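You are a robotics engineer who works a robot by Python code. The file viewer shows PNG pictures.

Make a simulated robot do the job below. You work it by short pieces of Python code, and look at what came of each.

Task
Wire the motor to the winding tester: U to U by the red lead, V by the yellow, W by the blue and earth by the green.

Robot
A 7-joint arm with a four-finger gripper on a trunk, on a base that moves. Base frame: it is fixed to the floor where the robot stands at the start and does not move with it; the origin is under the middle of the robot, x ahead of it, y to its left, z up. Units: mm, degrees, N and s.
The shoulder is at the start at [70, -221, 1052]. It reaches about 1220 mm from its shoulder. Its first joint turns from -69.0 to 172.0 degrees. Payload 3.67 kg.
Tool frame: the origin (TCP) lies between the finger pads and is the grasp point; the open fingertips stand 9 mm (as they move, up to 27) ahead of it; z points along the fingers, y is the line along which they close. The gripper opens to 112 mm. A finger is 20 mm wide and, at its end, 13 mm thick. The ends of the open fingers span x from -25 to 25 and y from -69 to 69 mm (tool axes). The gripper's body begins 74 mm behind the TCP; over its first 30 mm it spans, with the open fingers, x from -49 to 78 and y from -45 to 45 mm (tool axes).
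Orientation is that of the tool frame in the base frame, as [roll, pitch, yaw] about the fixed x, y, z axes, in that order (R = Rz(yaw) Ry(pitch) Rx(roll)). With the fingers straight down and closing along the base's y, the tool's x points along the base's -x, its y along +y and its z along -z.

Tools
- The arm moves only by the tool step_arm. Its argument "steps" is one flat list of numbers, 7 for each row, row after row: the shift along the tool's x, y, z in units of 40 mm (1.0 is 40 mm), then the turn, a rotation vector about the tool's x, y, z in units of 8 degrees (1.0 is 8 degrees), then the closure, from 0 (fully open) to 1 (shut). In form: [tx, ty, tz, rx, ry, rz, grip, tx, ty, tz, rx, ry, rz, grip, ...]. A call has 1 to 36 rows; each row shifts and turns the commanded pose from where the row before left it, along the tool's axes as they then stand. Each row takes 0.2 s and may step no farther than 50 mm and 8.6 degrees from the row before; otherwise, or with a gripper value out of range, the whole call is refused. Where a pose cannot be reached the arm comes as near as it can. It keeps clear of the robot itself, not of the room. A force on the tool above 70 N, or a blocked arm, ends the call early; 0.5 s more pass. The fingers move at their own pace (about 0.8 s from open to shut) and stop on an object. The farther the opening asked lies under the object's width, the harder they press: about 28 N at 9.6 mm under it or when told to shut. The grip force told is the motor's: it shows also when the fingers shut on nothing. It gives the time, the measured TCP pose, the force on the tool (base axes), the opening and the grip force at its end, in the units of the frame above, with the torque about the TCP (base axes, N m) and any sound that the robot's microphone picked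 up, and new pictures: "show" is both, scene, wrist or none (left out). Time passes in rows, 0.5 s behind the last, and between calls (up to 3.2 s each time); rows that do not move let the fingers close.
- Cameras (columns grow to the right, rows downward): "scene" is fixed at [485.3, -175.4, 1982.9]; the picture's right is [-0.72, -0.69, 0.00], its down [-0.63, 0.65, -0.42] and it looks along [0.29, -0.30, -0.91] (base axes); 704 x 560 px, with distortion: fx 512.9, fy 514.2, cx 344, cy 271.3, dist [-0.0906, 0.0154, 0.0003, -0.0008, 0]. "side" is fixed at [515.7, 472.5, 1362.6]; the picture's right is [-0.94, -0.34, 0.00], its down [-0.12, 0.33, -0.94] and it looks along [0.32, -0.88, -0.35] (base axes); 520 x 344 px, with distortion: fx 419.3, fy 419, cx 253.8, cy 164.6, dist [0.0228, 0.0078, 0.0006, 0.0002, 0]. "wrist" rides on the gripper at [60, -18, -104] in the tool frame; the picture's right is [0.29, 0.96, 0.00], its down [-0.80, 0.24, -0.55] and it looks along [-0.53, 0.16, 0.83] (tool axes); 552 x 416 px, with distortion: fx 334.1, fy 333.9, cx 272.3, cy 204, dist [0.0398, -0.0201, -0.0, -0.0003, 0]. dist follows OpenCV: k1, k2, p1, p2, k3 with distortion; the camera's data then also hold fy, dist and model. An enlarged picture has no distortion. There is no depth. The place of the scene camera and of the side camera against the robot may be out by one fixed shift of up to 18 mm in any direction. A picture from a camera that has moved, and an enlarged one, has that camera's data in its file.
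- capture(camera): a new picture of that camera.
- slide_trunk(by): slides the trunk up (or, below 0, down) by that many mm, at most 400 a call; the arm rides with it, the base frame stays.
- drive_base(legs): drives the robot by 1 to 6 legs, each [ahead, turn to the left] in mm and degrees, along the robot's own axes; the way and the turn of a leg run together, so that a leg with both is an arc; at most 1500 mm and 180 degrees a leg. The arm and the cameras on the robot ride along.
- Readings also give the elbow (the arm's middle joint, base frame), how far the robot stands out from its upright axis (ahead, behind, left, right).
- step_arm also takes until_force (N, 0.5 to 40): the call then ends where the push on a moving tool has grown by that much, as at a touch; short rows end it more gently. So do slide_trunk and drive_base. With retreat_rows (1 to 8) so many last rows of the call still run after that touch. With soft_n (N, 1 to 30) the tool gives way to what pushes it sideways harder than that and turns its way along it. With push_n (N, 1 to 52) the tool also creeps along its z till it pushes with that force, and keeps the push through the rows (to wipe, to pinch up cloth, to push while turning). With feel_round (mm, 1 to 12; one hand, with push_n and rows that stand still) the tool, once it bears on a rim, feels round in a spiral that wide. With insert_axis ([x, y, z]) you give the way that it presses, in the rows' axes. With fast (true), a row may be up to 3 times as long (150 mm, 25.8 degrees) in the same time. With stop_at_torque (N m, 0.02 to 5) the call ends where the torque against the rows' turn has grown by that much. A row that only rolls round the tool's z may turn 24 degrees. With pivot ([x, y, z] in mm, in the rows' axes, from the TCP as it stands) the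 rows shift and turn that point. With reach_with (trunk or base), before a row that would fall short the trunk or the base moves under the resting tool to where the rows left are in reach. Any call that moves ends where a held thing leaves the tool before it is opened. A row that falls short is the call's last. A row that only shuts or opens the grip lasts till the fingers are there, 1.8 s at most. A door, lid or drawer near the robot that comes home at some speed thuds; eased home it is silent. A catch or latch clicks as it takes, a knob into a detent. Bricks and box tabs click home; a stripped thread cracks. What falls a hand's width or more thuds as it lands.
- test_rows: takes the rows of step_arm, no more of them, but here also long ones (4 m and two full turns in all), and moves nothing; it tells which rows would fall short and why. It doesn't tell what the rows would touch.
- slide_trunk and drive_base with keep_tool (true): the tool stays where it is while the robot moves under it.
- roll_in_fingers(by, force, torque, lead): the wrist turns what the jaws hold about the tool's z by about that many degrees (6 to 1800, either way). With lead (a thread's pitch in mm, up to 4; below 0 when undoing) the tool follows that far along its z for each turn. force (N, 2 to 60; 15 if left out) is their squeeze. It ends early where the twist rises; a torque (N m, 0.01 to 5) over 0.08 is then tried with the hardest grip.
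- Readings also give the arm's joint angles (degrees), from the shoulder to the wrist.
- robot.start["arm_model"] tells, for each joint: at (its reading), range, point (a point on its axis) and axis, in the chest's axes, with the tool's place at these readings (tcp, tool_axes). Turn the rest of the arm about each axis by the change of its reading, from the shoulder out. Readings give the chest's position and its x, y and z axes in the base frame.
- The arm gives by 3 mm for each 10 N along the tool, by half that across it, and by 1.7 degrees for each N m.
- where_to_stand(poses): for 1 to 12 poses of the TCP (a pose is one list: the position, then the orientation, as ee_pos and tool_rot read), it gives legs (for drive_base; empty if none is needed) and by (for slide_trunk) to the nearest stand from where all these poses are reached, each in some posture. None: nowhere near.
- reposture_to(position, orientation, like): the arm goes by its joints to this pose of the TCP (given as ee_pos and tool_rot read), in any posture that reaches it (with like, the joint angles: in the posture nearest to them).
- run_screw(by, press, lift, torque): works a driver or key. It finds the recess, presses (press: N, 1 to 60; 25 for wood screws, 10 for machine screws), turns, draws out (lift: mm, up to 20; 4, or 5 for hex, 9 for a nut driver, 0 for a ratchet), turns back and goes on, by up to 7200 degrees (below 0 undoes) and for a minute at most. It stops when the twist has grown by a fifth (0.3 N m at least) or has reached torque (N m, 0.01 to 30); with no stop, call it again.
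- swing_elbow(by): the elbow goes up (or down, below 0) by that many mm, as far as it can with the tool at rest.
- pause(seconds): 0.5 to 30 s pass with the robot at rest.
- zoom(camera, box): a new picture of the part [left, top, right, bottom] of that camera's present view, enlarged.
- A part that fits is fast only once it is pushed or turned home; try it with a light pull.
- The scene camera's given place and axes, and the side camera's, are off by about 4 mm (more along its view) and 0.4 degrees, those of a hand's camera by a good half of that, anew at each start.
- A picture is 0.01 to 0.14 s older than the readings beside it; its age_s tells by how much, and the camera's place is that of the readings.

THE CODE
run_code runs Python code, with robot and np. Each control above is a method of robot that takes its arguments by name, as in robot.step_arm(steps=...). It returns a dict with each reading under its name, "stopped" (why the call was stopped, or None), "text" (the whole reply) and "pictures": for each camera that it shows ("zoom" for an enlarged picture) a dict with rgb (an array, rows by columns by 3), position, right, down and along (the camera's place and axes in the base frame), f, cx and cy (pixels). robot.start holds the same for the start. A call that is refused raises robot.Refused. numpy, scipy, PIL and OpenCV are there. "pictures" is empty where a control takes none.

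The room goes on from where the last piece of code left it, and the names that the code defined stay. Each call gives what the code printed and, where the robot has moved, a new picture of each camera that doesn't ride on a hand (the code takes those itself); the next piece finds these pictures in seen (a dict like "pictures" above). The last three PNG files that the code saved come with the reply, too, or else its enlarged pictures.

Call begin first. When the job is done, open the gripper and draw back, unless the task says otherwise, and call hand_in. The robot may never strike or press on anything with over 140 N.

Request:
begin()

```text
The code runs in /workdir/runs/start0.
t: 0.0
ee_pos: [426.4, -597.6, 1235.6]
tool_rot: [179.9, 0.0, 180.0]
wrist_force: [0.0, 0.3, 0.2]
ft_torque: [0.03, -0.02, -0.01]
grip_width: 111.8
grasp_force: 0.0
joint angles: [169.6, -6.4, -56.8, 106.5, 12.7, -73.4, -59.8]
elbow: [182.9, -194.9, 1558.7]
trunk travel left (down, up): [-500.0, 340.0]
robot x, y, heading: [-4.0, -4.0, -0.0]
stands out: [487.0, 280.0, 300.0, 676.0]
chest position: [0.7, -0.2, 1051.9]
chest axes: [[1.0, 0.0, -0.0001], [0.0, 1.0, 0.0004], [0.0001, -0.0004, 1.0]]
at 0 s; pictures: scene, side
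```

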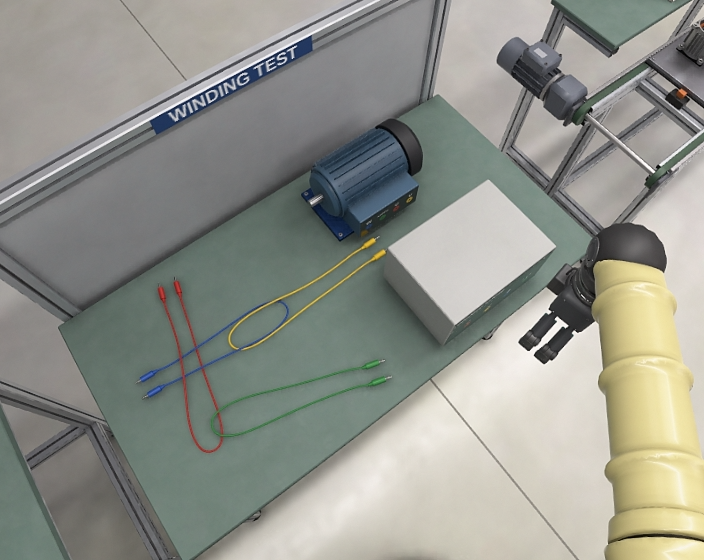

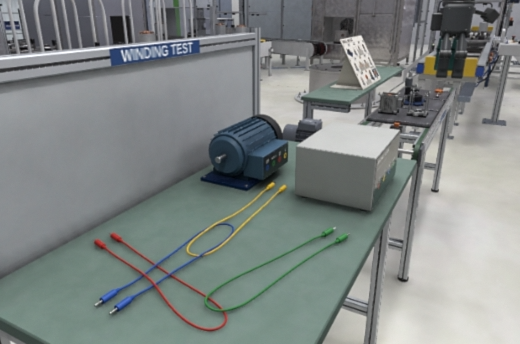

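```python
import numpy as np, cv2
from PIL import Image
print(robot.start.keys())
print(robot.start['arm_model'])
for k,v in robot.start['pictures'].items():
    print(k,{a:b for a,b in v.items() if a!='rgb'})
r=robot.zoom(camera='scene',box=[290,110,450,260]); Image.fromarray(r['pictures']['zoom']['rgb']).save('a.png')
r=robot.zoom(camera='scene',box=[370,170,570,360]); Image.fromarray(r['pictures']['zoom']['rgb']).save('b.png')
r=robot.zoom(camera='side',box=[190,100,410,230]); Image.fromarray(r['pictures']['zoom']['rgb']).save('c.png')
print({a:b for a,b in r['pictures']['zoom'].items() if a!='rgb'})
```

```text
dict_keys(['stopped', 'text', 't', 'ee_pos', 'tool_rot', 'wrist_force', 'ft_torque', 'grip_width', 'grasp_force', 'joint angles', 'elbow', 'trunk travel left (down, up)', 'robot x, y, heading', 'stands out', 'chest position', 'chest axes', 'pictures', 'arm_model'])
{'at': [169.6, -6.37, -56.81, 106.5, 12.71, -73.44, -59.85], 'range': [[-66.0, 170.0], [-23.0, 147.0], [-147.0, 147.0], [2.0, 144.0], [-164.0, 164.0], [-115.0, 115.0], [-172.0, 172.0]], 'point': [[69.9, -135.8, 0.1], [69.9, -221.1, 0.2], [97.9, -203.7, 152.7], [183.5, -193.6, 508.2], [269.5, -325.6, 498.7], [426.6, -596.2, 405.8], [426.6, -596.3, 350.8]], 'axis': [[0.0, -1.0, 0.0004], [0.9836, -0.0001, -0.1805], [0.1794, 0.1113, 0.9775], [0.8121, 0.544, -0.211], [0.4814, -0.829, -0.2845], [-0.8648, -0.5022, 0.0], [0.0003, -0.0005, -1.0]], 'slides': [False, False, False, False, False, False, False], 'tcp': [426.7, -596.4, 184.3], 'tool_axes': [[-1.0, 0.0002, -0.0003], [0.0002, 1.0, -0.0005], [0.0003, -0.0005, -1.0]]}
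scene {'position': array([ 485.3, -175.4, 1982.9]), 'right': array([-0.7195, -0.6945,  0.    ]), 'down': array([-0.6297,  0.6524, -0.4217]), 'along': array([ 0.2928, -0.3034, -0.9067]), 'f': 512.9, 'cx': 344.0, 'cy': 271.3, 'fy': 514.2, 'dist': array([-0.0906,  0.0154,  0.0003, -0.0008,  0.    ]), 'model': 'radial', 'age_s': 0.131}
wrist {'position': array([ 365. , -617.3, 1339. ]), 'right': array([-2.882e-01,  9.576e-01, -5.000e-04]), 'down': array([0.7968, 0.2402, 0.5546]), 'along': array([ 0.5311,  0.1594, -0.8321]), 'f': 334.1, 'cx': 272.3, 'cy': 204.0, 'fy': 333.9, 'dist': array([ 0.0398, -0.0201, -0.    , -0.0003,  0.    ]), 'model': 'radial', 'age_s': 0.117}
side {'position': array([ 515.7,  472.5, 1362.6]), 'right': array([-0.9412, -0.338 ,  0.    ]), 'down': array([-0.1181,  0.3289, -0.937 ]), 'along': array([ 0.3167, -0.8818, -0.3494]), 'f': 419.3, 'cx': 253.8, 'cy': 164.6, 'fy': 419.0, 'dist': array([0.0228, 0.0078, 0.0006, 0.0002, 0.    ]), 'model': 'radial', 'age_s': 0.121}
{'position': array([ 515.7,  472.5, 1362.6]), 'right': array([-0.9412, -0.338 ,  0.    ]), 'down': array([-0.1181,  0.3289, -0.937 ]), 'along': array([ 0.3167, -0.8818, -0.3494]), 'f': 993.5, 'cx': 151.1, 'cy': 172.4, 'age_s': 0.121}
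at 0 s; pictures: a.png, b.png, c.png
```

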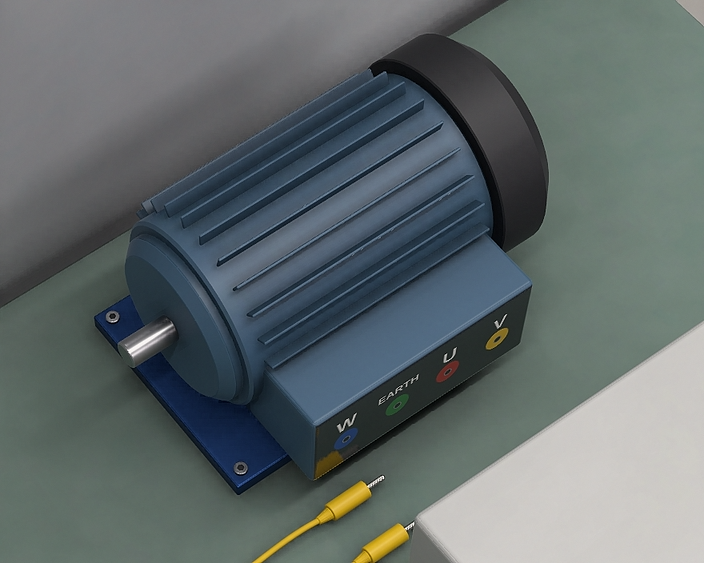

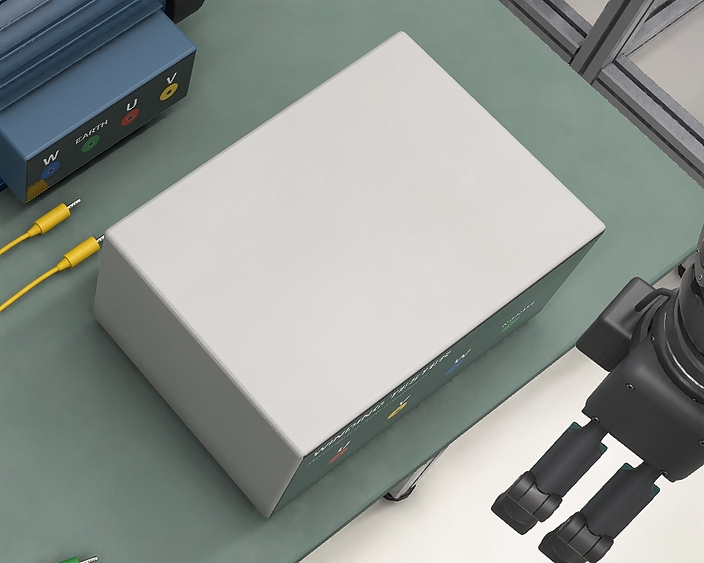

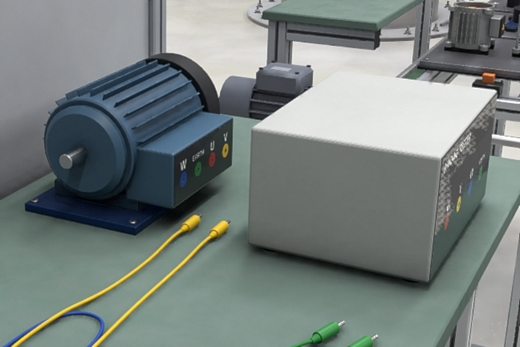

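```python
from scipy.spatial.transform import Rotation as Rot
def ray(cam,u,v):
    f=cam['f']; fy=cam.get('fy',f)
    if 'dist' in cam and cam['dist'] is not None:
        K=np.array([[f,0,cam['cx']],[0,fy,cam['cy']],[0,0,1.]])
        p=cv2.undistortPoints(np.array([[[u,v]]],float),K,np.array(cam['dist'],float))[0,0]
    else:
        p=np.array([(u-cam['cx'])/f,(v-cam['cy'])/fy])
    d=p[0]*np.array(cam['right'])+p[1]*np.array(cam['down'])+np.array(cam['along'])
    return np.array(cam['position'],float),d/np.linalg.norm(d)
def proj(cam,P):
    P=np.atleast_2d(np.array(P,float))-np.array(cam['position'])
    c=np.stack([P@cam['right'],P@cam['down'],P@cam['along']],1)
    f=cam['f']; fy=cam.get('fy',f)
    K=np.array([[f,0,cam['cx']],[0,fy,cam['cy']],[0,0,1.]])
    d=np.array(cam.get('dist',np.zeros(5)),float)
    return cv2.projectPoints(c,np.zeros(3),np.zeros(3),K,d)[0][:,0]
def tri(obs):
    A=np.zeros((3,3));b=np.zeros(3);rs=[]
    for cam,u,v in obs:
        o,d=ray(cam,u,v);M=np.eye(3)-np.outer(d,d);A+=M;b+=M@o;rs.append((o,M))
    P=np.linalg.solve(A,b)
    return P,[round(float(np.linalg.norm(M@(P-o))),2) for o,M in rs]
def onz(cam,u,v,z):
    o,d=ray(cam,u,v);return o+d*(z-o[2])/d[2]
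def onplane(cam,u,v,p,n):
    o,d=ray(cam,u,v);return o+d*((np.array(p)-o)@n)/(d@n)
def Z(cam,box,name=None):
    p=robot.zoom(camera=cam,box=box)['pictures']['zoom']
    if name: Image.fromarray(p['rgb']).save(name)
    return p
np.set_printoptions(precision=2,suppress=True)
zs1=Z('scene',[290,110,450,260]); zs2=Z('scene',[370,170,570,360]); zd1=Z('side',[190,100,410,230])
for n,a,b in [('mW',(346,438),(183,179)),('mE',(397,404),(198,168)),('mU',(447,371),(212,159)),('mV',(497,338),(226,150)),('yel1',(349,498),(191,224)),('yel2',(385,543),(218,230))]:
    print(n,tri([(zs1,*a),(zd1,*b)]))
for n,a,b in [('t_top_back_l',(106,234),(251,129)),('t_top_front_l',(303,456),(441,159)),('t_top_front_r',(605,228),(497,92)),('t_top_back_r',(402,32),(339,71)),('t_bot_front_l',(270,516),(429,283)),('tU',(338,456),(447,221)),('tV',(397,410),(459,203))]:
    print(n,tri([(zs2,*a),(zd1,*b)]))
S=robot.start['pictures']['scene'];D=robot.start['pictures']['side']
for n,a,b in [('red1',(162,294),(101,244)),('red2',(178,286),(117,238)),('blue1',(148,376),(108,296)),('blue2',(154,391),(123,303)),('g1',(373,365),(328,231)),('g2',(379,381),(341,238)),('corner',(596,237),(416,161))]:
    print(n,tri([(S,*a),(D,*b)]))
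za=Z('scene',[120,260,320,460],'a.png');zb=Z('scene',[200,220,420,460],'b.png');zc=Z('side',[80,170,360,344],'c.png')
```

```text
mW (array([ 875.89, -662.09,  908.85]), [3.78, 3.78])
mE (array([ 868.62, -703.3 ,  910.54]), [3.74, 3.74])
mU (array([ 861.98, -745.36,  909.81]), [3.63, 3.63])
mV (array([ 854.7 , -787.82,  909.77]), [3.25, 3.25])
yel1 (array([ 862.99, -655.79,  850.77]), [3.08, 3.08])
yel2 (array([ 823.32, -647.12,  851.59]), [3.98, 3.98])
t_top_back_l (array([ 775.29, -607.32, 1003.86]), [4.17, 4.17])
t_top_front_l (array([ 559.87, -573.13, 1004.93]), [2.18, 2.18])
t_top_front_r (array([ 511.11, -867.09, 1005.36]), [2.72, 2.72])
t_top_back_r (array([ 724.87, -902.3 , 1006.03]), [2.46, 2.46])
t_bot_front_l (array([ 558.5 , -577.34,  855.62]), [2.2, 2.2])
tU (array([ 548.07, -629.38,  911.83]), [2.52, 2.52])
tV (array([ 538.59, -689.88,  912.19]), [2.55, 2.55])
red1 (array([1128.92, -204.68,  850.91]), [3.99, 3.99])
red2 (array([1118.33, -246.03,  846.37]), [2.59, 2.59])
blue1 (array([994.58, -57.83, 848.72]), [4.98, 4.98])
blue2 (array([954.99, -47.61, 851.41]), [3.45, 3.45])
g1 (array([ 645.74, -431.09,  856.8 ]), [3.78, 3.78])
g2 (array([ 611.91, -414.54,  853.45]), [3.68, 3.68])
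corner (array([  448.93, -1083.92,   839.25]), [2.24, 2.24])
at 0 s; pictures: a.png, b.png, c.png
```

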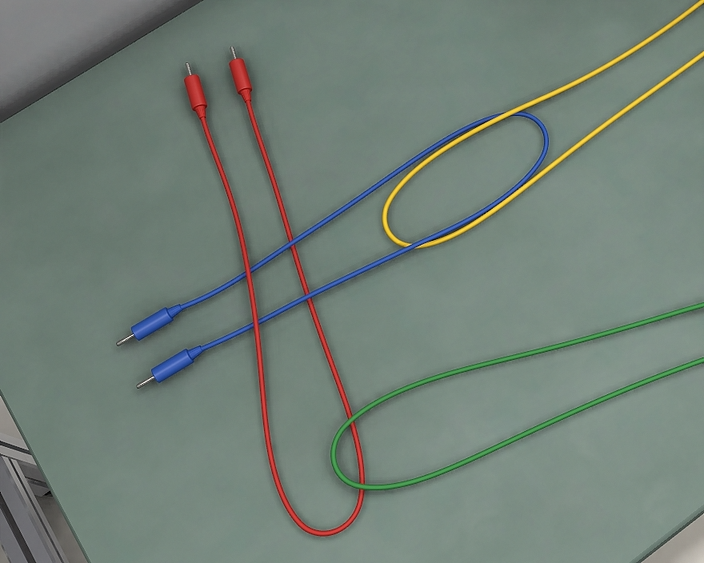

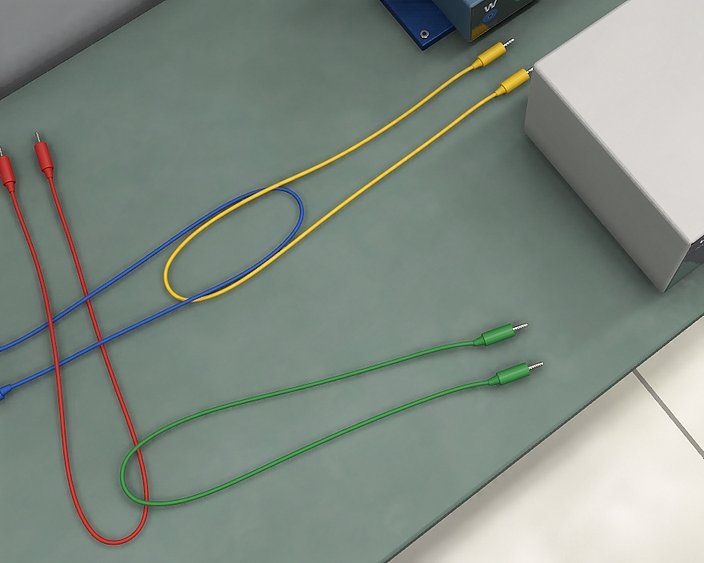

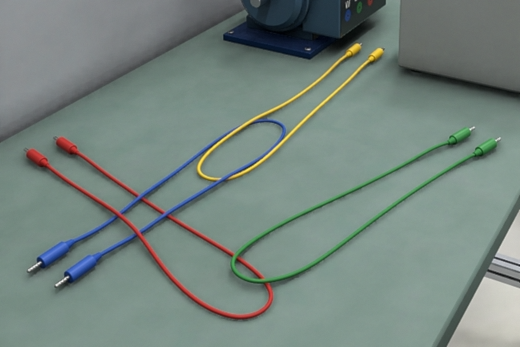

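```python
za=Z('scene',[215,285,305,360],'a.png');zb=Z('scene',[160,325,240,390],'b.png');zc=Z('scene',[180,390,260,460],'c.png')
```

```text
at 0 s; pictures: a.png, b.png, c.png
```

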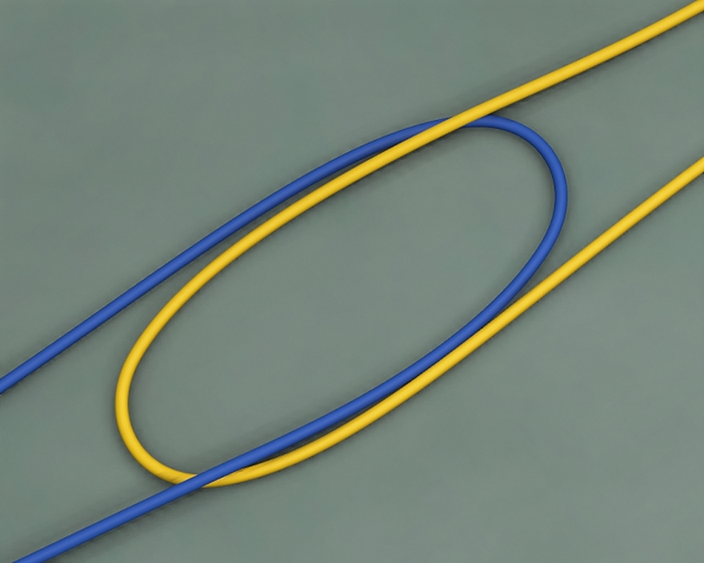

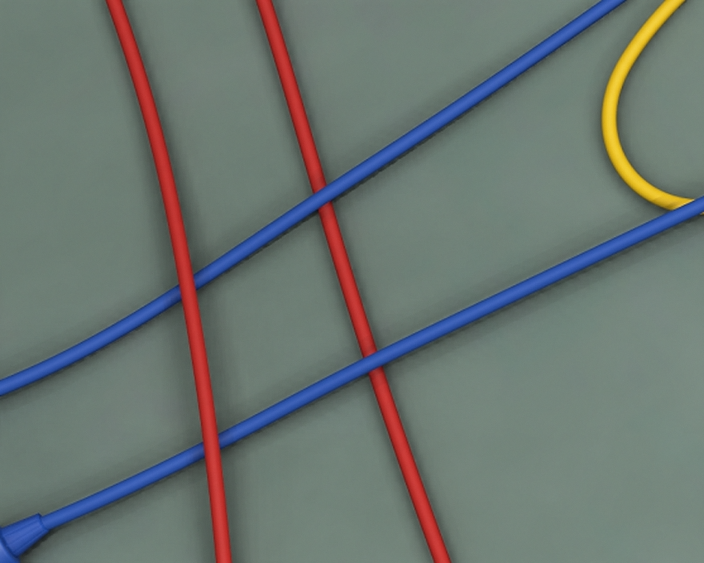

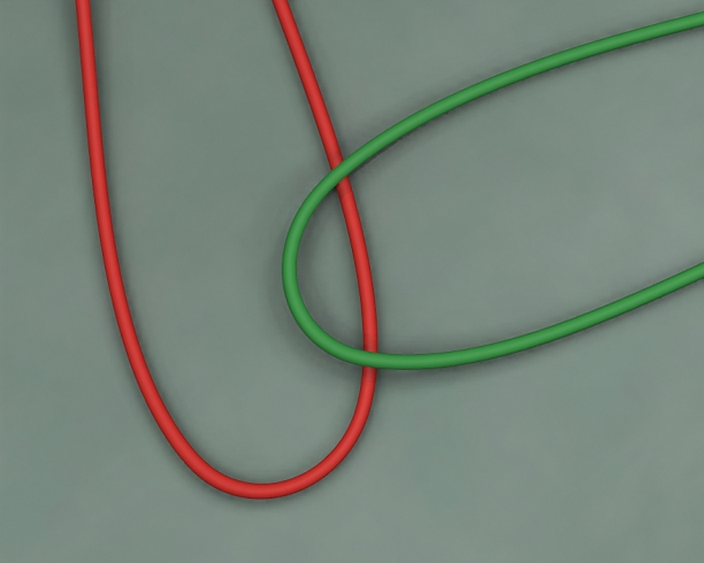

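```python
za=Z('scene',[500,240,630,375],'a.png')
w=robot.capture(camera='wrist')['pictures']['wrist'];Image.fromarray(w['rgb']).save('b.png')
```

```text
at 0 s; pictures: a.png, b.png
```

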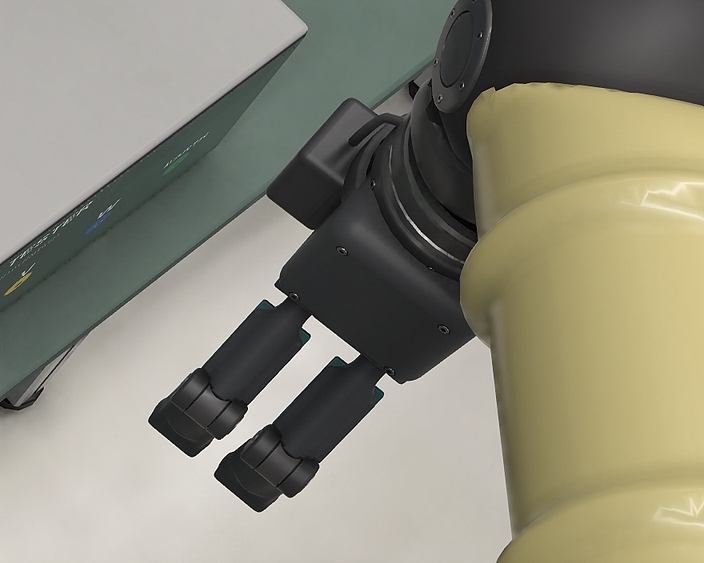

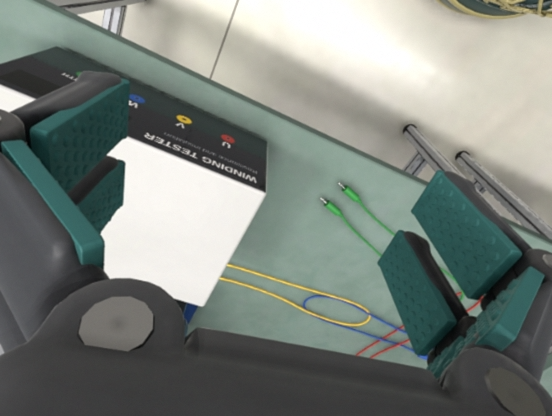

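```python
ST={'r':robot.start,'g':0.0}
def upd(r):
    ST['r']=r; return r
def pose(r=None):
    r=r or ST['r']
    return np.array(r['ee_pos'],float),Rot.from_euler('xyz',r['tool_rot'],degrees=True).as_matrix()
def brief(r=None):
    r=r or ST['r']
    print('t',r['t'],'pos',r['ee_pos'],'rot',r['tool_rot'],'F',r['wrist_force'],'T',r['ft_torque'],'w',r['grip_width'],'gf',r['grasp_force'],'J',r['joint angles'],'stop',r['stopped'])
def rows_between(p0,R0,p1,R1,g,step=30,astep=6,n=None):
    rv=Rot.from_matrix(R0.T@R1).as_rotvec()
    d=np.array(p1,float)-p0
    if n is None: n=max(1,int(np.ceil(max(np.linalg.norm(d)/step,np.degrees(np.linalg.norm(rv))/astep))))
    rows=[];R=R0
    for i in range(n):
        rows.append(list(R.T@d/n/40)+list(np.degrees(rv)/n/8)+[g])
        R=R@Rot.from_rotvec(rv/n).as_matrix()
    return rows
def flat(rows): return [float(x) for r in rows for x in r]
def grip(g,n=1):
    ST['g']=g
    return upd(robot.step_arm(steps=flat([[0,0,0,0,0,0,g]]*n)))
r=grip(0.86);print(r['text'])
za=Z('side',[410,0,510,95],'a.png')
w=robot.capture(camera='wrist')['pictures']['wrist'];Image.fromarray(w['rgb']).save('b.png')
```

```text
t: 0.9
ee_pos: [426.2, -597.4, 1235.4]
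tool_rot: [179.9, 0.0, 180.0]
wrist_force: [-0.5, 0.3, -0.9]
mean force: [0.11, -0.07, -0.04]
ft_torque: [0.01, 0.02, -0.01]
grip_width: 16.0
grasp_force: 0.1
joint angles: [169.7, -6.4, -56.8, 106.6, 12.7, -73.4, -59.8]
elbow: [183.8, -193.0, 1558.4]
joints allow a turn about the tool's z of: [80.0, -110.0]
trunk travel left (down, up): [-500.0, 340.0]
robot x, y, heading: [-4.0, -4.0, -0.0]
stands out: [487.0, 280.0, 300.0, 658.0]
chest position: [0.6, -0.2, 1051.9]
chest axes: [[1.0, 0.0, 0.0], [0.0, 1.0, 0.0004], [0.0, -0.0004, 1.0]]
at 1 s; pictures: scene, side, a.png, b.png
```

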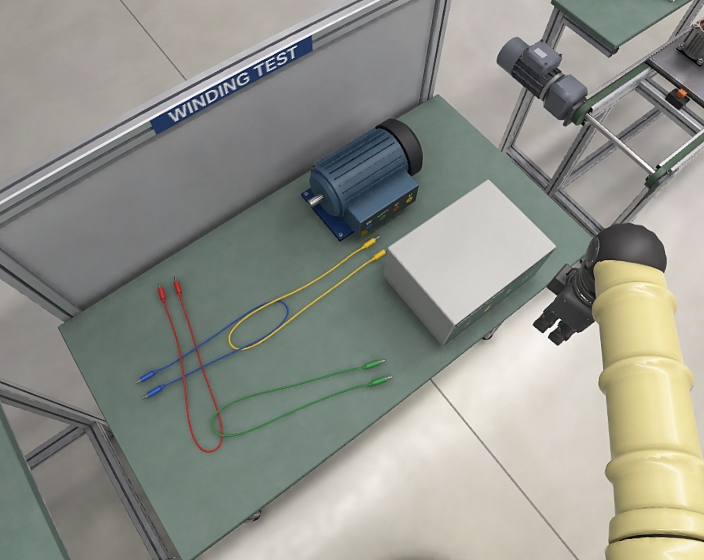

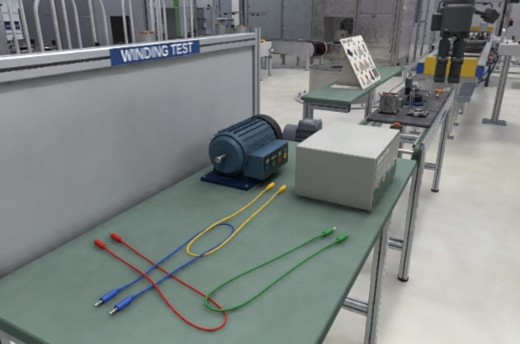

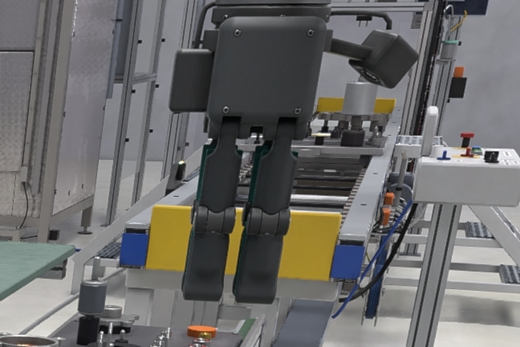

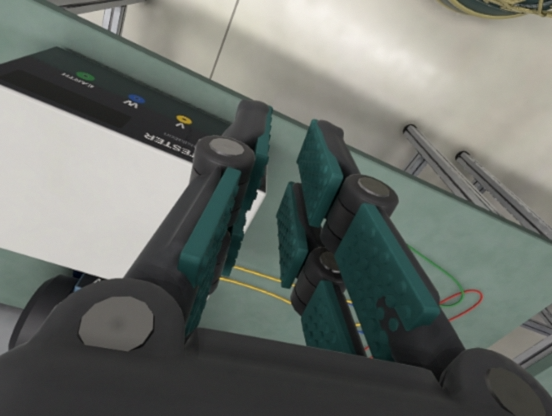

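```python
p,R=pose()
def toolpt(cam,u,v,y):
    P=onplane(cam,u,v,p+R[:,1]*y,R[:,1]);return R.T@(P-p)
for n,u,v,y in [('tipfar_l',184,299,18),('tipfar_r',219,301,18),('tipnear_l',236,302,18),('tipnear_r',274,304,18),('palm_bl',207,117,35),('palm_br',310,117,35),('palm_tl',219,17,35),('box_bl',169,111,10),('box_tl',175,50,10),('cam_b',392,90,-10),('cam_r',419,57,-10),('cam_t',397,32,-10),('cam_l',360,68,-10),('knuckle',213,221,28)]:
    print(n,toolpt(za,u,v,y))
A=np.array([0.986,-0.165,0]);A/=np.linalg.norm(A);B=np.array([-A[1],A[0],0]);UP=np.array([0,0,1.])
def ab(P): return np.array([P@A,P@B,P[2]])
def xyz(a,b,z): return a*A+b*B+z*UP
for n,a,b in [('box_top_front_l',(316,425),(174,154)),('box_top_front_r',(531,283),(233,117)),('box_bot_front_l',(313,479),(174,208)),('box_top_back_l',(268,369),(137,146)),('shaft',(128,354),(66,161)),('plate_fl',(238,490),(135,229))]:
    P,e=tri([(zs1,*a),(zd1,*b)]);print(n,ab(P),e)
zm=Z('side',[200,105,300,195],'a.png')
```

```text
tipfar_l [-29.02  18.    32.96]
tipfar_r [-8.74 18.   33.07]
tipnear_l [ 1.02 18.   33.14]
tipnear_r [22.58 18.   33.15]
palm_bl [-32.21  35.   -76.9 ]
palm_br [ 23.09  35.   -77.89]
palm_tl [ -33.69   35.   -132.41]
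box_bl [-52.77  10.   -78.85]
box_tl [ -54.17   10.   -113.98]
cam_b [ 69.65 -10.   -91.91]
cam_r [  80.58  -10.   -110.49]
cam_t [  66.59  -10.   -124.28]
cam_l [  50.46  -10.   -104.13]
knuckle [-19.82  28.   -16.31]
box_top_front_l [ 973.4  -482.92  950.69] [3.43, 3.43]
box_top_front_r [ 974.69 -659.81  950.87] [3.24, 3.24]
box_bot_front_l [ 974.03 -484.23  877.49] [2.88, 2.88]
box_top_back_l [1024.74 -482.21  952.36] [4.78, 4.78]
shaft [1093.36 -421.43  939.26] [4.09, 4.09]
plate_fl [1007.97 -446.01  855.26] [4.18, 4.18]
at 1 s; pictures: a.png
```

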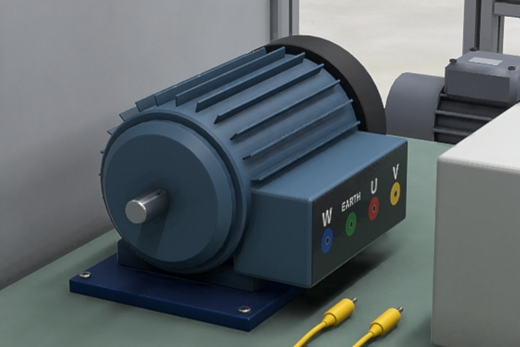

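```python
ZT=843
za=Z('scene',[120,260,320,460]);zb=Z('scene',[200,220,420,460])
PL={}
for n,c,tip,rear in [('r1',za,(188,63),(202,116)),('r2',za,(233,47),(247,99)),('b1',za,(117,344),(180,307)),('b2',za,(137,387),(200,349)),('y1',zb,(513,40),(474,65)),('g1',zb,(527,326),(476,343)),('g2',zb,(542,365),(491,382))]:
    t=onz(c,*tip,ZT+7.5);q=onz(c,*rear,ZT+7.5);d=t-q
    PL[n]=((t+q)/2,np.degrees(np.arctan2(d[1],d[0])))
    print(n,t,ab(t),np.linalg.norm(d),PL[n][1])
for u,v in [(596,237),(430,380),(189,559),(59,327),(437,96)]:
    print(ab(onz(S,u,v,ZT)))
def Rdown(yaw,tilt=0):
    # tool -x points along heading yaw; tilt>0 leans the hand back (fingers point forward)
    R0=np.array([[-1,0,0],[0,1,0],[0,0,-1.]])
    return Rot.from_euler('z',yaw,degrees=True).as_matrix()@Rot.from_euler('y',-tilt,degrees=True).as_matrix()@R0
def eul(R): return [float(x) for x in Rot.from_matrix(R).as_euler('xyz',degrees=True)]
YA=np.degrees(np.arctan2(A[1],A[0]));print(YA,Rdown(0,10))
poses=[[float(x) for x in (*PL[n][0][:2],870)]+eul(Rdown(PL[n][1])) for n in ['r1','b1','y1','g1']]
poses+=[[float(x) for x in xyz(a,b,930)]+eul(Rdown(YA)) for a,b in [(945,-508),(945,-636),(590,-530),(590,-714)]]
print(robot.where_to_stand(poses=poses)['text'])
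```

```text
r1 [1154.06 -219.51  850.5 ] [1174.46  -26.03  850.5 ] 53.70315527178444 -24.424228089874624
r2 [1137.89 -256.55  850.5 ] [1164.63  -65.22  850.5 ] 53.07573366294599 -24.927244930277997
b1 [996.55 -28.7  850.5 ] [987.62 136.17 850.5 ] 54.93952622487978 77.18371417119263
b2 [957.13 -19.32 850.5 ] [947.19 138.91 850.5 ] 54.56766785865362 77.4862438949089
y1 [ 853.96 -683.4   850.5 ] [ 955.04 -533.08  850.5 ] 52.59264273528313 -100.46130102389698
g1 [ 630.72 -458.66  850.5 ] [ 697.77 -348.27  850.5 ] 52.62970700572068 -117.42882796524559
g2 [ 594.77 -440.29  850.5 ] [ 659.28 -336.09  850.5 ] 51.902876407681056 -117.69784299888563
[ 623.52 -991.75  843.  ]
[ 602.88 -403.86  843.  ]
[608.98 217.59 843.  ]
[1222.02  227.89  843.  ]
[1228.77 -969.92  843.  ]
-9.500010595625977 [[-0.98  0.    0.17]
 [ 0.    1.    0.  ]
 [-0.17  0.   -0.98]]
legs: [[225.0, 0.0]]
by: 0.0
at 1 s; pictures: scene, side, 021_zoom.png, 022_zoom.png
```

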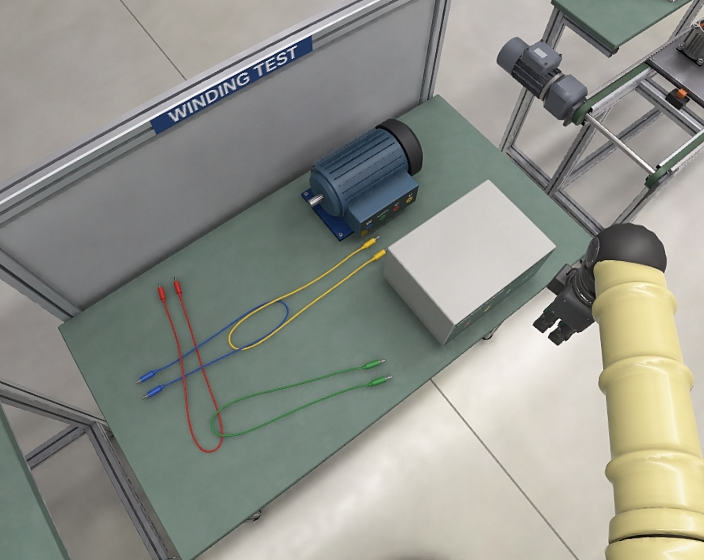

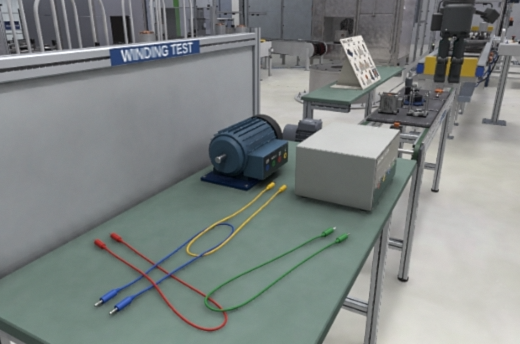

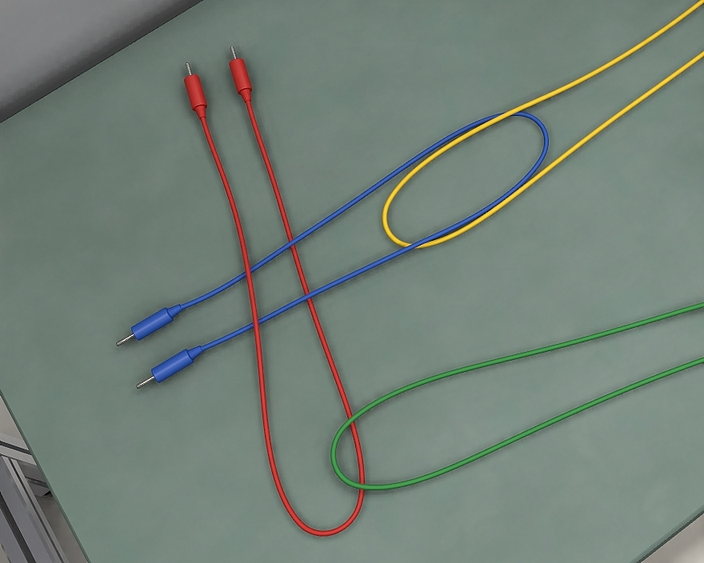

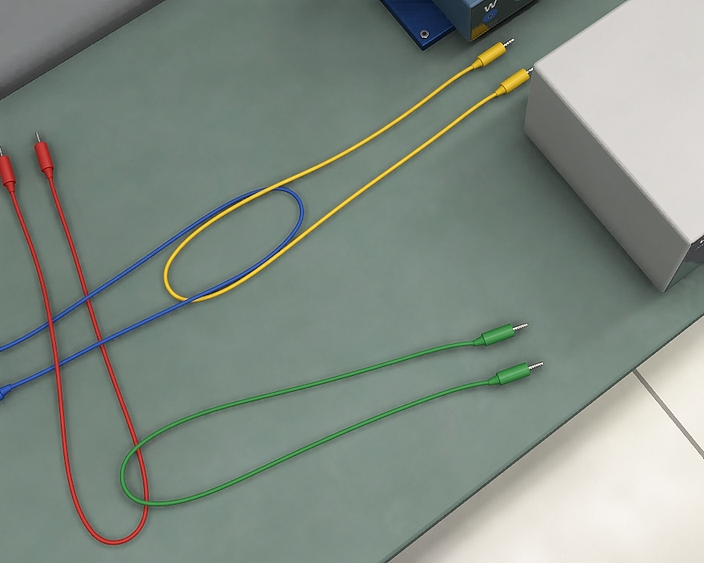

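```python
r=upd(robot.slide_trunk(by=60));brief()
r=upd(robot.drive_base(legs=[[215,-9.5]]));print(r['text'])
def test(targets,g=0.7):
    p,R=pose();rows=[]
    for p1,R1 in targets:
        rows+=rows_between(p,R,p1,R1,g,step=400,astep=60);p,R=np.array(p1,float),R1
    print(robot.test_rows(steps=flat(rows))['text'])
for n in ['r1','b1','y1','g1']:
    print('---',n)
    test([((*PL[n][0][:2],1100),Rdown(PL[n][1])),((*PL[n][0][:2],870),Rdown(PL[n][1]))])
for a,b in [(945,-508),(945,-636),(590,-530),(590,-714)]:
    print('---',a,b)
    test([(xyz(a,b,1100),Rdown(YA)),(xyz(a,b,930),Rdown(YA))])
```

```text
t 2.2 pos [427.0, -598.0, 1295.9] rot [179.9, 0.0, 180.0] F [-0.3, -0.9, 0.2] T [0.01, 0.01, -0.01] w 16.0 gf 0.0 J [169.6, -6.4, -56.9, 106.5, 12.8, -73.5, -59.9] stop None
t: 4.5
ee_pos: [535.1, -678.8, 1295.7]
tool_rot: [-179.9, 0.0, 170.4]
wrist_force: [-0.4, 0.0, 0.3]
ft_torque: [0.02, -0.02, 0.0]
grip_width: 16.0
grasp_force: 0.2
joint angles: [169.6, -6.4, -56.8, 106.4, 12.7, -73.5, -59.9]
elbow: [360.2, -240.1, 1618.4]
trunk travel left (down, up): [-559.0, 281.0]
robot x, y, heading: [212.2, -19.6, -9.7]
stands out: [487.0, 280.0, 300.0, 658.0]
chest position: [214.6, -17.2, 1110.4]
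chest axes: [[0.9858, -0.1678, 0.0], [0.1678, 0.9858, 0.0005], [-0.0001, -0.0004, 1.0]]
--- r1
every row is in reach
--- b1
would fall short: row 1, 2, 3 (row 1: the arm would meet the robot's body; short by 266.0 mm and 29.0 degrees; another posture of the arm reaches the last pose; with reach_with the robot looks for a place from which the rows are in reach)
--- y1
every row is in reach
--- g1
would fall short: row 1, 2, 3 (row 1: the arm would meet the robot's body; short by 81.0 mm and 26.0 degrees; another posture of the arm reaches the last pose; with reach_with the robot looks for a place from which the rows are in reach)
--- 945 -508
every row is in reach
--- 945 -636
every row is in reach
--- 590 -530
every row is in reach
--- 590 -714
every row is in reach
at 5 s; pictures: scene, side
```

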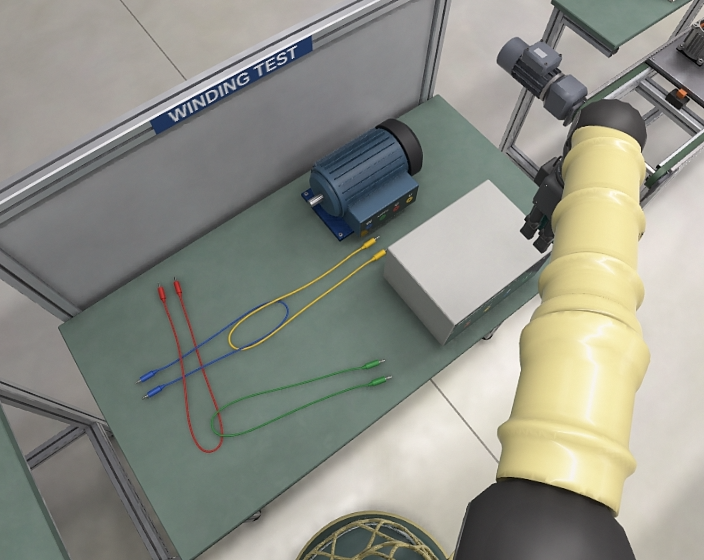

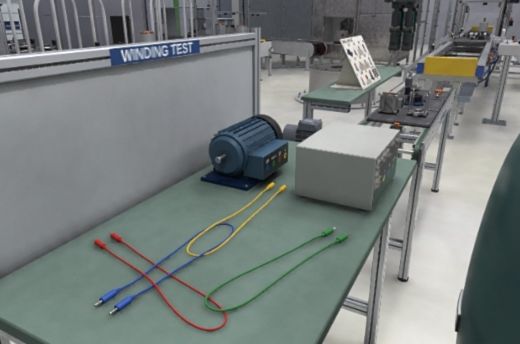

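```python
def move(targets,g=None,step=30,astep=6,check=True,hold=0,quiet=False,**kw):
    if g is None: g=ST['g']
    p,R=pose();rows=[]
    for p1,R1 in targets:
        if R1 is None: R1=R
        rows+=rows_between(p,R,np.array(p1,float),R1,g,step,astep);p,R=np.array(p1,float),R1
    rows+=[[0,0,0,0,0,0,g]]*hold
    ST['g']=g
    for i in range(0,len(rows),36):
        ch=rows[i:i+36]
        if check:
            t=robot.test_rows(steps=flat(ch))['text']
            if 'every row is in reach' not in t:
                print('NOT MOVED (chunk %d):'%i,t);raise RuntimeError('unreachable')
        r=upd(robot.step_arm(steps=flat(ch),**kw))
        if r['stopped']: break
    pm,Rm=pose()
    if not quiet:
        brief();print('   ab',ab(pm),'err',pm-p,'angerr',np.degrees(Rot.from_matrix(Rm@R.T).as_rotvec()))
    return r
def W(name=None,box=None):
    if box is None: p=robot.capture(camera='wrist')['pictures']['wrist']
    else: p=robot.zoom(camera='wrist',box=box)['pictures']['zoom']
    p=dict(p);p['pose']=pose()
    if name: Image.fromarray(p['rgb']).save(name)
    return p
move([(xyz(560,-620,1150),Rdown(YA,10)),(xyz(540,-620,980),Rdown(YA,25))],g=0)
w1=W('a.png');print({k:v for k,v in w1.items() if k!='rgb'})
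```

```text
t 8.1 pos [431.1, -700.6, 980.3] rot [-180.0, 24.9, 170.5] F [-0.7, -0.4, 0.9] T [0.02, 0.01, -0.02] w 111.9 gf 0.1 J [153.4, 10.1, -73.2, 135.0, 74.4, -48.2, -133.4] stop None
   ab [ 540.82 -619.84  980.3 ] err [0.84 0.02 0.3 ] angerr [0.02 0.1  0.  ]
{'position': array([ 328.5, -703.1, 1048.6]), 'right': array([-0.1 ,  0.99, -0.12]), 'down': array([0.52, 0.15, 0.84]), 'along': array([ 0.85,  0.02, -0.53]), 'f': 334.1, 'cx': 272.3, 'cy': 204.0, 'fy': 333.9, 'dist': array([ 0.04, -0.02, -0.  , -0.  ,  0.  ]), 'model': 'radial', 'age_s': 0.111, 'pose': (array([ 431.1, -700.6,  980.3]), array([[-0.89,  0.17,  0.42],
       [ 0.15,  0.99, -0.07],
       [-0.42, -0.  , -0.91]]))}
at 8 s; pictures: scene, side, a.png
```

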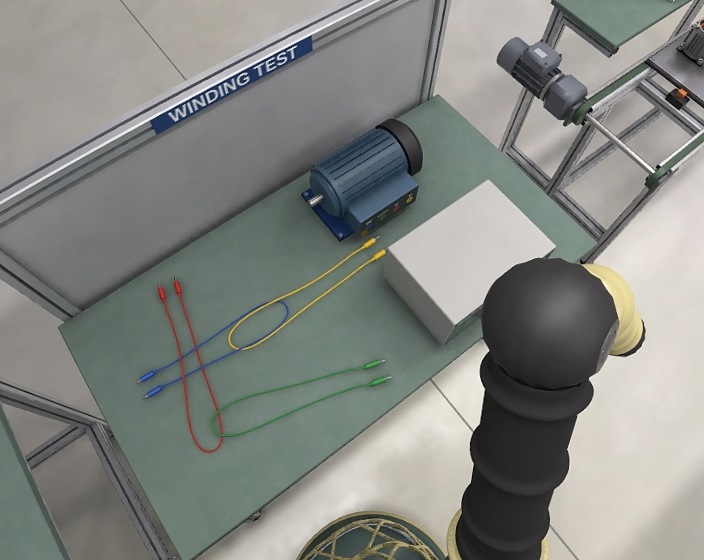

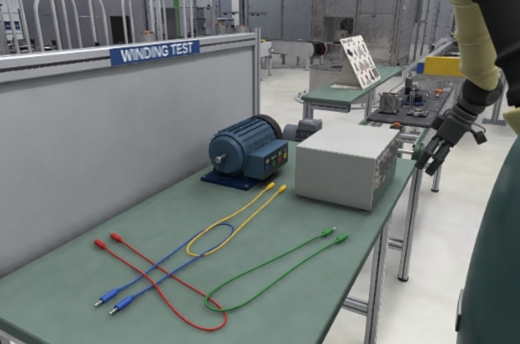

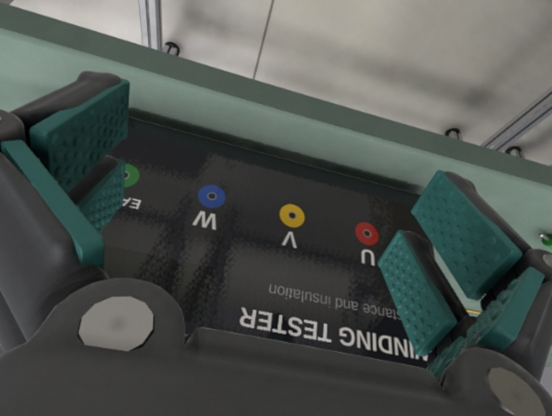

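```python
views=[w1]
for a,b,z,yw,tl in [(570,-560,950,0,5),(570,-680,950,0,5),(555,-560,960,-25,15),(555,-680,960,25,15),(575,-620,930,0,15)]:
    move([(xyz(a,b,z),Rdown(YA+yw,tl))],hold=2)
    views.append(W())
def sheet(ims,name,cols=3):
    ims=[i['rgb'] if isinstance(i,dict) else i for i in ims]
    h=max(i.shape[0] for i in ims);w=max(i.shape[1] for i in ims)
    rows=(len(ims)+cols-1)//cols
    o=np.zeros((h*rows,w*cols,3),np.uint8)
    for k,i in enumerate(ims): o[(k//cols)*h:(k//cols)*h+i.shape[0],(k%cols)*w:(k%cols)*w+i.shape[1]]=i
    Image.fromarray(o).save(name)
sheet(views,'a.png')
print(repr(views[1]['right'].tolist()),views[1]['position'].tolist())
```

```text
t 9.8 pos [468.9, -646.4, 950.6] rot [179.9, 5.1, 170.4] F [0.3, -0.1, 0.5] T [-0.02, -0.02, 0.01] w 111.9 gf 0.1 J [138.7, -2.9, -66.2, 135.5, 66.3, -47.7, -113.7] stop None
   ab [ 569.16 -560.14  950.6 ] err [-0.86 -0.    0.6 ] angerr [ 0.08 -0.12 -0.09]
t 11.2 pos [449.8, -764.3, 949.2] rot [179.9, 5.2, 170.3] F [-0.7, -0.6, 0.3] T [0.0, -0.02, -0.02] w 111.9 gf 0.1 J [136.0, 8.3, -70.8, 122.2, 61.7, -51.0, -113.1] stop None
   ab [ 569.78 -679.58  949.2 ] err [-0.15  0.45 -0.8 ] angerr [ 0.06 -0.21 -0.19]
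t 13.3 pos [453.6, -645.2, 960.4] rot [-179.7, 14.8, 145.6] F [0.8, -0.7, -0.4] T [0.0, 0.01, -0.02] w 111.9 gf 0.1 J [142.0, -3.0, -68.3, 141.2, 81.0, -44.5, -105.0] stop None
   ab [ 553.87 -561.49  960.4 ] err [-1.36 -1.28  0.4 ] angerr [-0.13  0.33  0.02]
t 15.7 pos [435.9, -761.2, 960.3] rot [179.7, 15.0, -164.4] F [0.3, 1.0, 0.2] T [0.0, 0.01, -0.03] w 111.9 gf 0.0 J [146.0, 14.5, -71.3, 122.0, 58.1, -52.8, -140.0] stop None
   ab [ 555.56 -678.82  960.3 ] err [0.74 1.08 0.3 ] angerr [0.28 0.08 0.18]
t 17.4 pos [463.3, -706.0, 930.3] rot [-179.9, 15.3, 170.6] F [0.3, 0.5, -0.1] T [0.0, 0.05, 0.0] w 111.9 gf 0.1 J [143.4, 8.9, -66.2, 131.6, 74.7, -44.9, -126.1] stop None
   ab [ 573.47 -619.85  930.3 ] err [-1.48  0.4   0.3 ] angerr [-0.14 -0.28  0.07]
[-0.123, 0.9921, -0.0248] [397.0, -652.2, 1048.4]
at 17 s; pictures: scene, side, a.png
```

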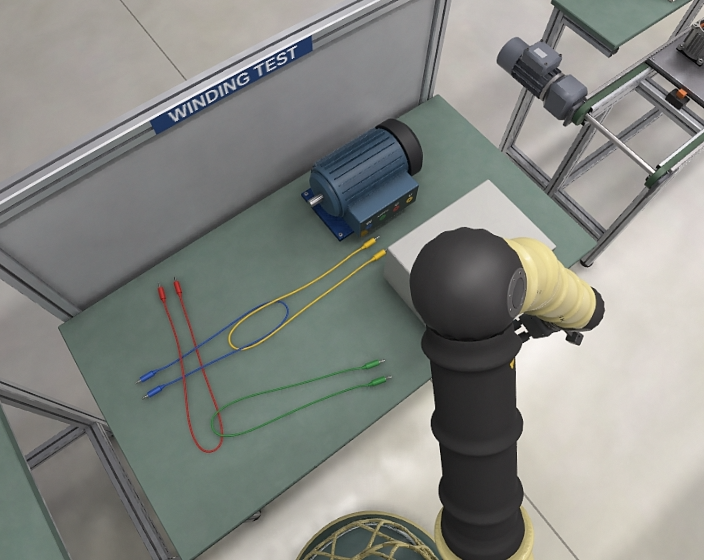

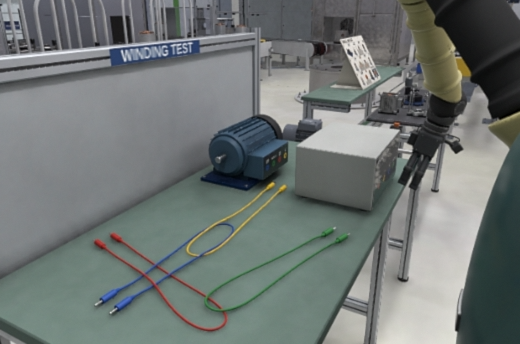

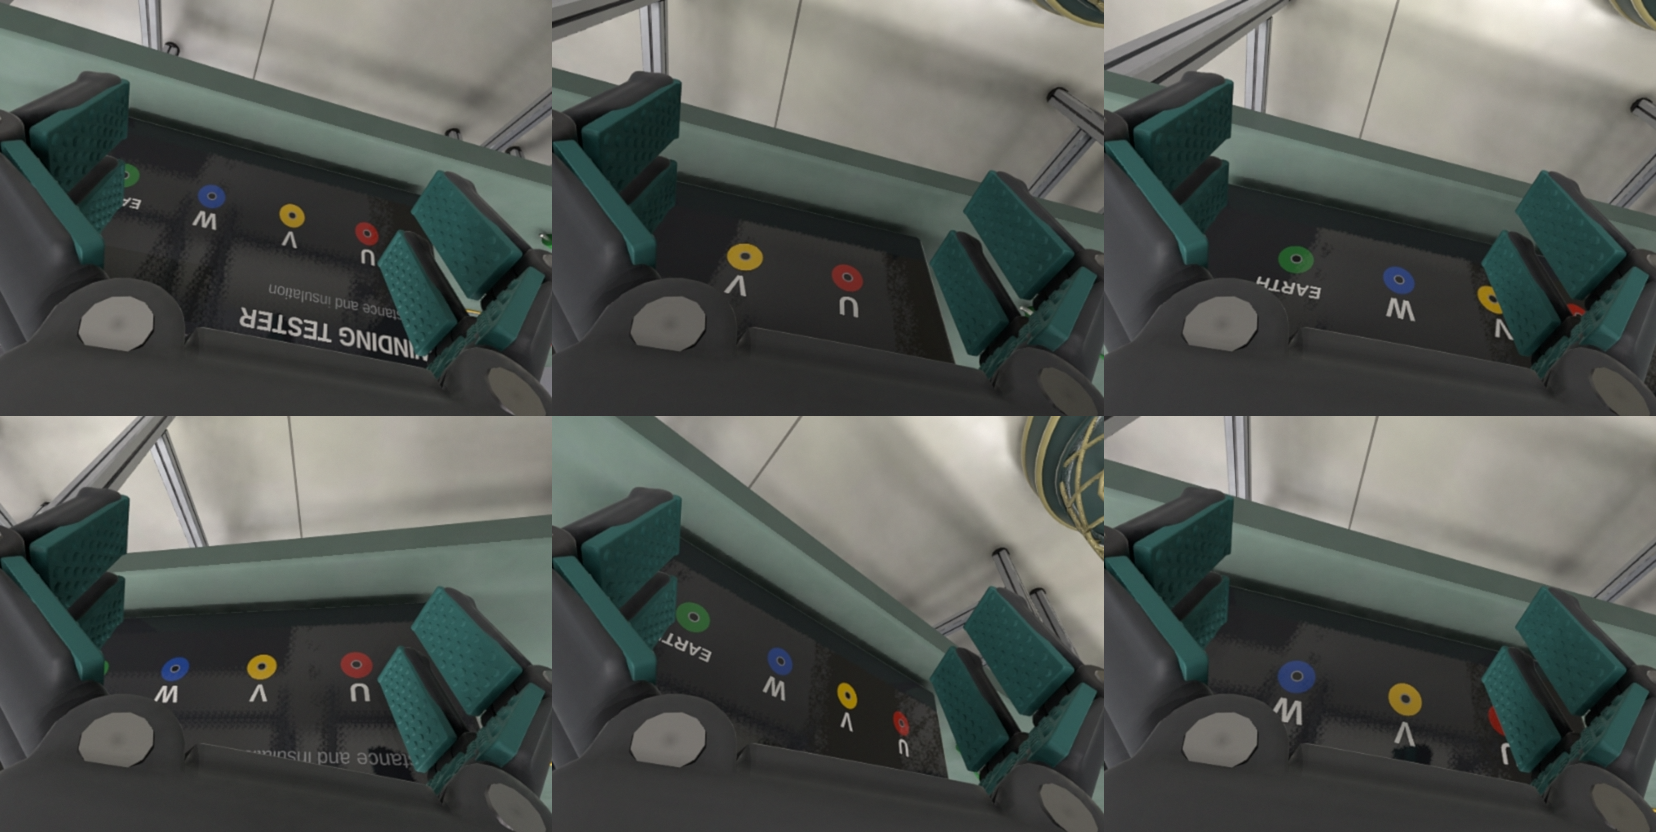

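```python
from scipy import ndimage as ndi
from scipy.optimize import least_squares
def hole(img,u,v,rad=9,up=6):
    # centre of the unsaturated spot inside a coloured ring
    im=cv2.getRectSubPix(img,(2*rad+1,2*rad+1),(float(u),float(v))).astype(np.float32)
    im=cv2.resize(im,None,fx=up,fy=up,interpolation=cv2.INTER_CUBIC)
    ch=im.max(2)-im.min(2)
    thr=0.5*(np.percentile(ch,85)+ch[ch.shape[0]//2-3*up:ch.shape[0]//2+3*up,ch.shape[0]//2-3*up:ch.shape[0]//2+3*up].min())
    lab,n=ndi.label(ch<thr)
    best=None
    for i in range(1,n+1):
        m=lab==i
        if m[0].any() or m[-1].any() or m[:,0].any() or m[:,-1].any(): continue
        if best is None or m.sum()>best.sum(): best=m
    if best is None: return None
    cy,cx=ndi.center_of_mass(best)
    return (u-rad+(cx+0.5)/up-0.5, v-rad+(cy+0.5)/up-0.5)
guess=[{'tW':(211,196),'tV':(292,215),'tU':(367,233)},{'tV':(193,256),'tU':(295,277)},{'tE':(192,258),'tW':(294,279)},{'tW':(175,252),'tV':(261,250),'tU':(356,248)},{'tE':(141,200),'tW':(228,245),'tV':(295,279),'tU':(349,307)},{'tW':(192,260),'tV':(301,283)}]
OBS=[]
for vw,gs in zip(views,guess):
    for k,(u,v) in gs.items():
        h=hole(vw['rgb'],u,v);print(k,(u,v),None if h is None else np.array(h))
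        if h: OBS.append((vw,k,h))
for k in ['tU','tV','tW','tE']:
    P,e=tri([(vw,*h) for vw,kk,h in OBS if kk==k]);print(k,ab(P),e)
move([(xyz(560,-620,1120),Rdown(YA,5)),(xyz(900,-560,1120),Rdown(YA,0)),(xyz(910,-560,1060),Rdown(YA,0))],hold=2)
m1=W('a.png')
```

```text
tW (211, 196) [211.46 195.73]
tV (292, 215) [291.9  215.01]
tU (367, 233) [366.64 232.93]
tV (193, 256) [192.84 255.7 ]
tU (295, 277) [295.09 276.79]
tE (192, 258) [192.05 258.45]
tW (294, 279) [294.74 279.3 ]
tW (175, 252) [174.63 252.24]
tV (261, 250) [261.3  250.01]
tU (356, 248) [356. 248.]
tE (141, 200) [141.35 200.54]
tW (228, 245) [228.21 244.75]
tV (295, 279) [295.3  279.12]
tU (349, 307) [349.23 306.98]
tW (192, 260) [192.67 259.73]
tV (301, 283) [301.02 282.53]
tU [ 641.5  -526.13  924.6 ] [0.16, 1.1, 1.08, 0.75]
tV [ 642.87 -584.66  923.92] [0.12, 1.22, 0.89, 0.56, 0.4]
tW [ 643.52 -644.01  924.04] [0.05, 0.81, 0.22, 0.64, 0.46]
tE [ 643.99 -703.28  924.23] [0.68, 0.68]
t 22.7 pos [807.4, -702.7, 1059.1] rot [-179.8, -0.2, 170.3] F [-0.3, -0.3, -0.6] T [0.03, -0.03, 0.01] w 111.9 gf 0.0 J [123.2, -12.2, -66.9, 92.9, 57.2, -75.6, -69.7] stop None
   ab [ 912.31 -559.8  1059.1 ] err [ 2.31 -0.19 -0.9 ] angerr [-0.16  0.23 -0.2 ]
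at 23 s; pictures: scene, side, a.png
```

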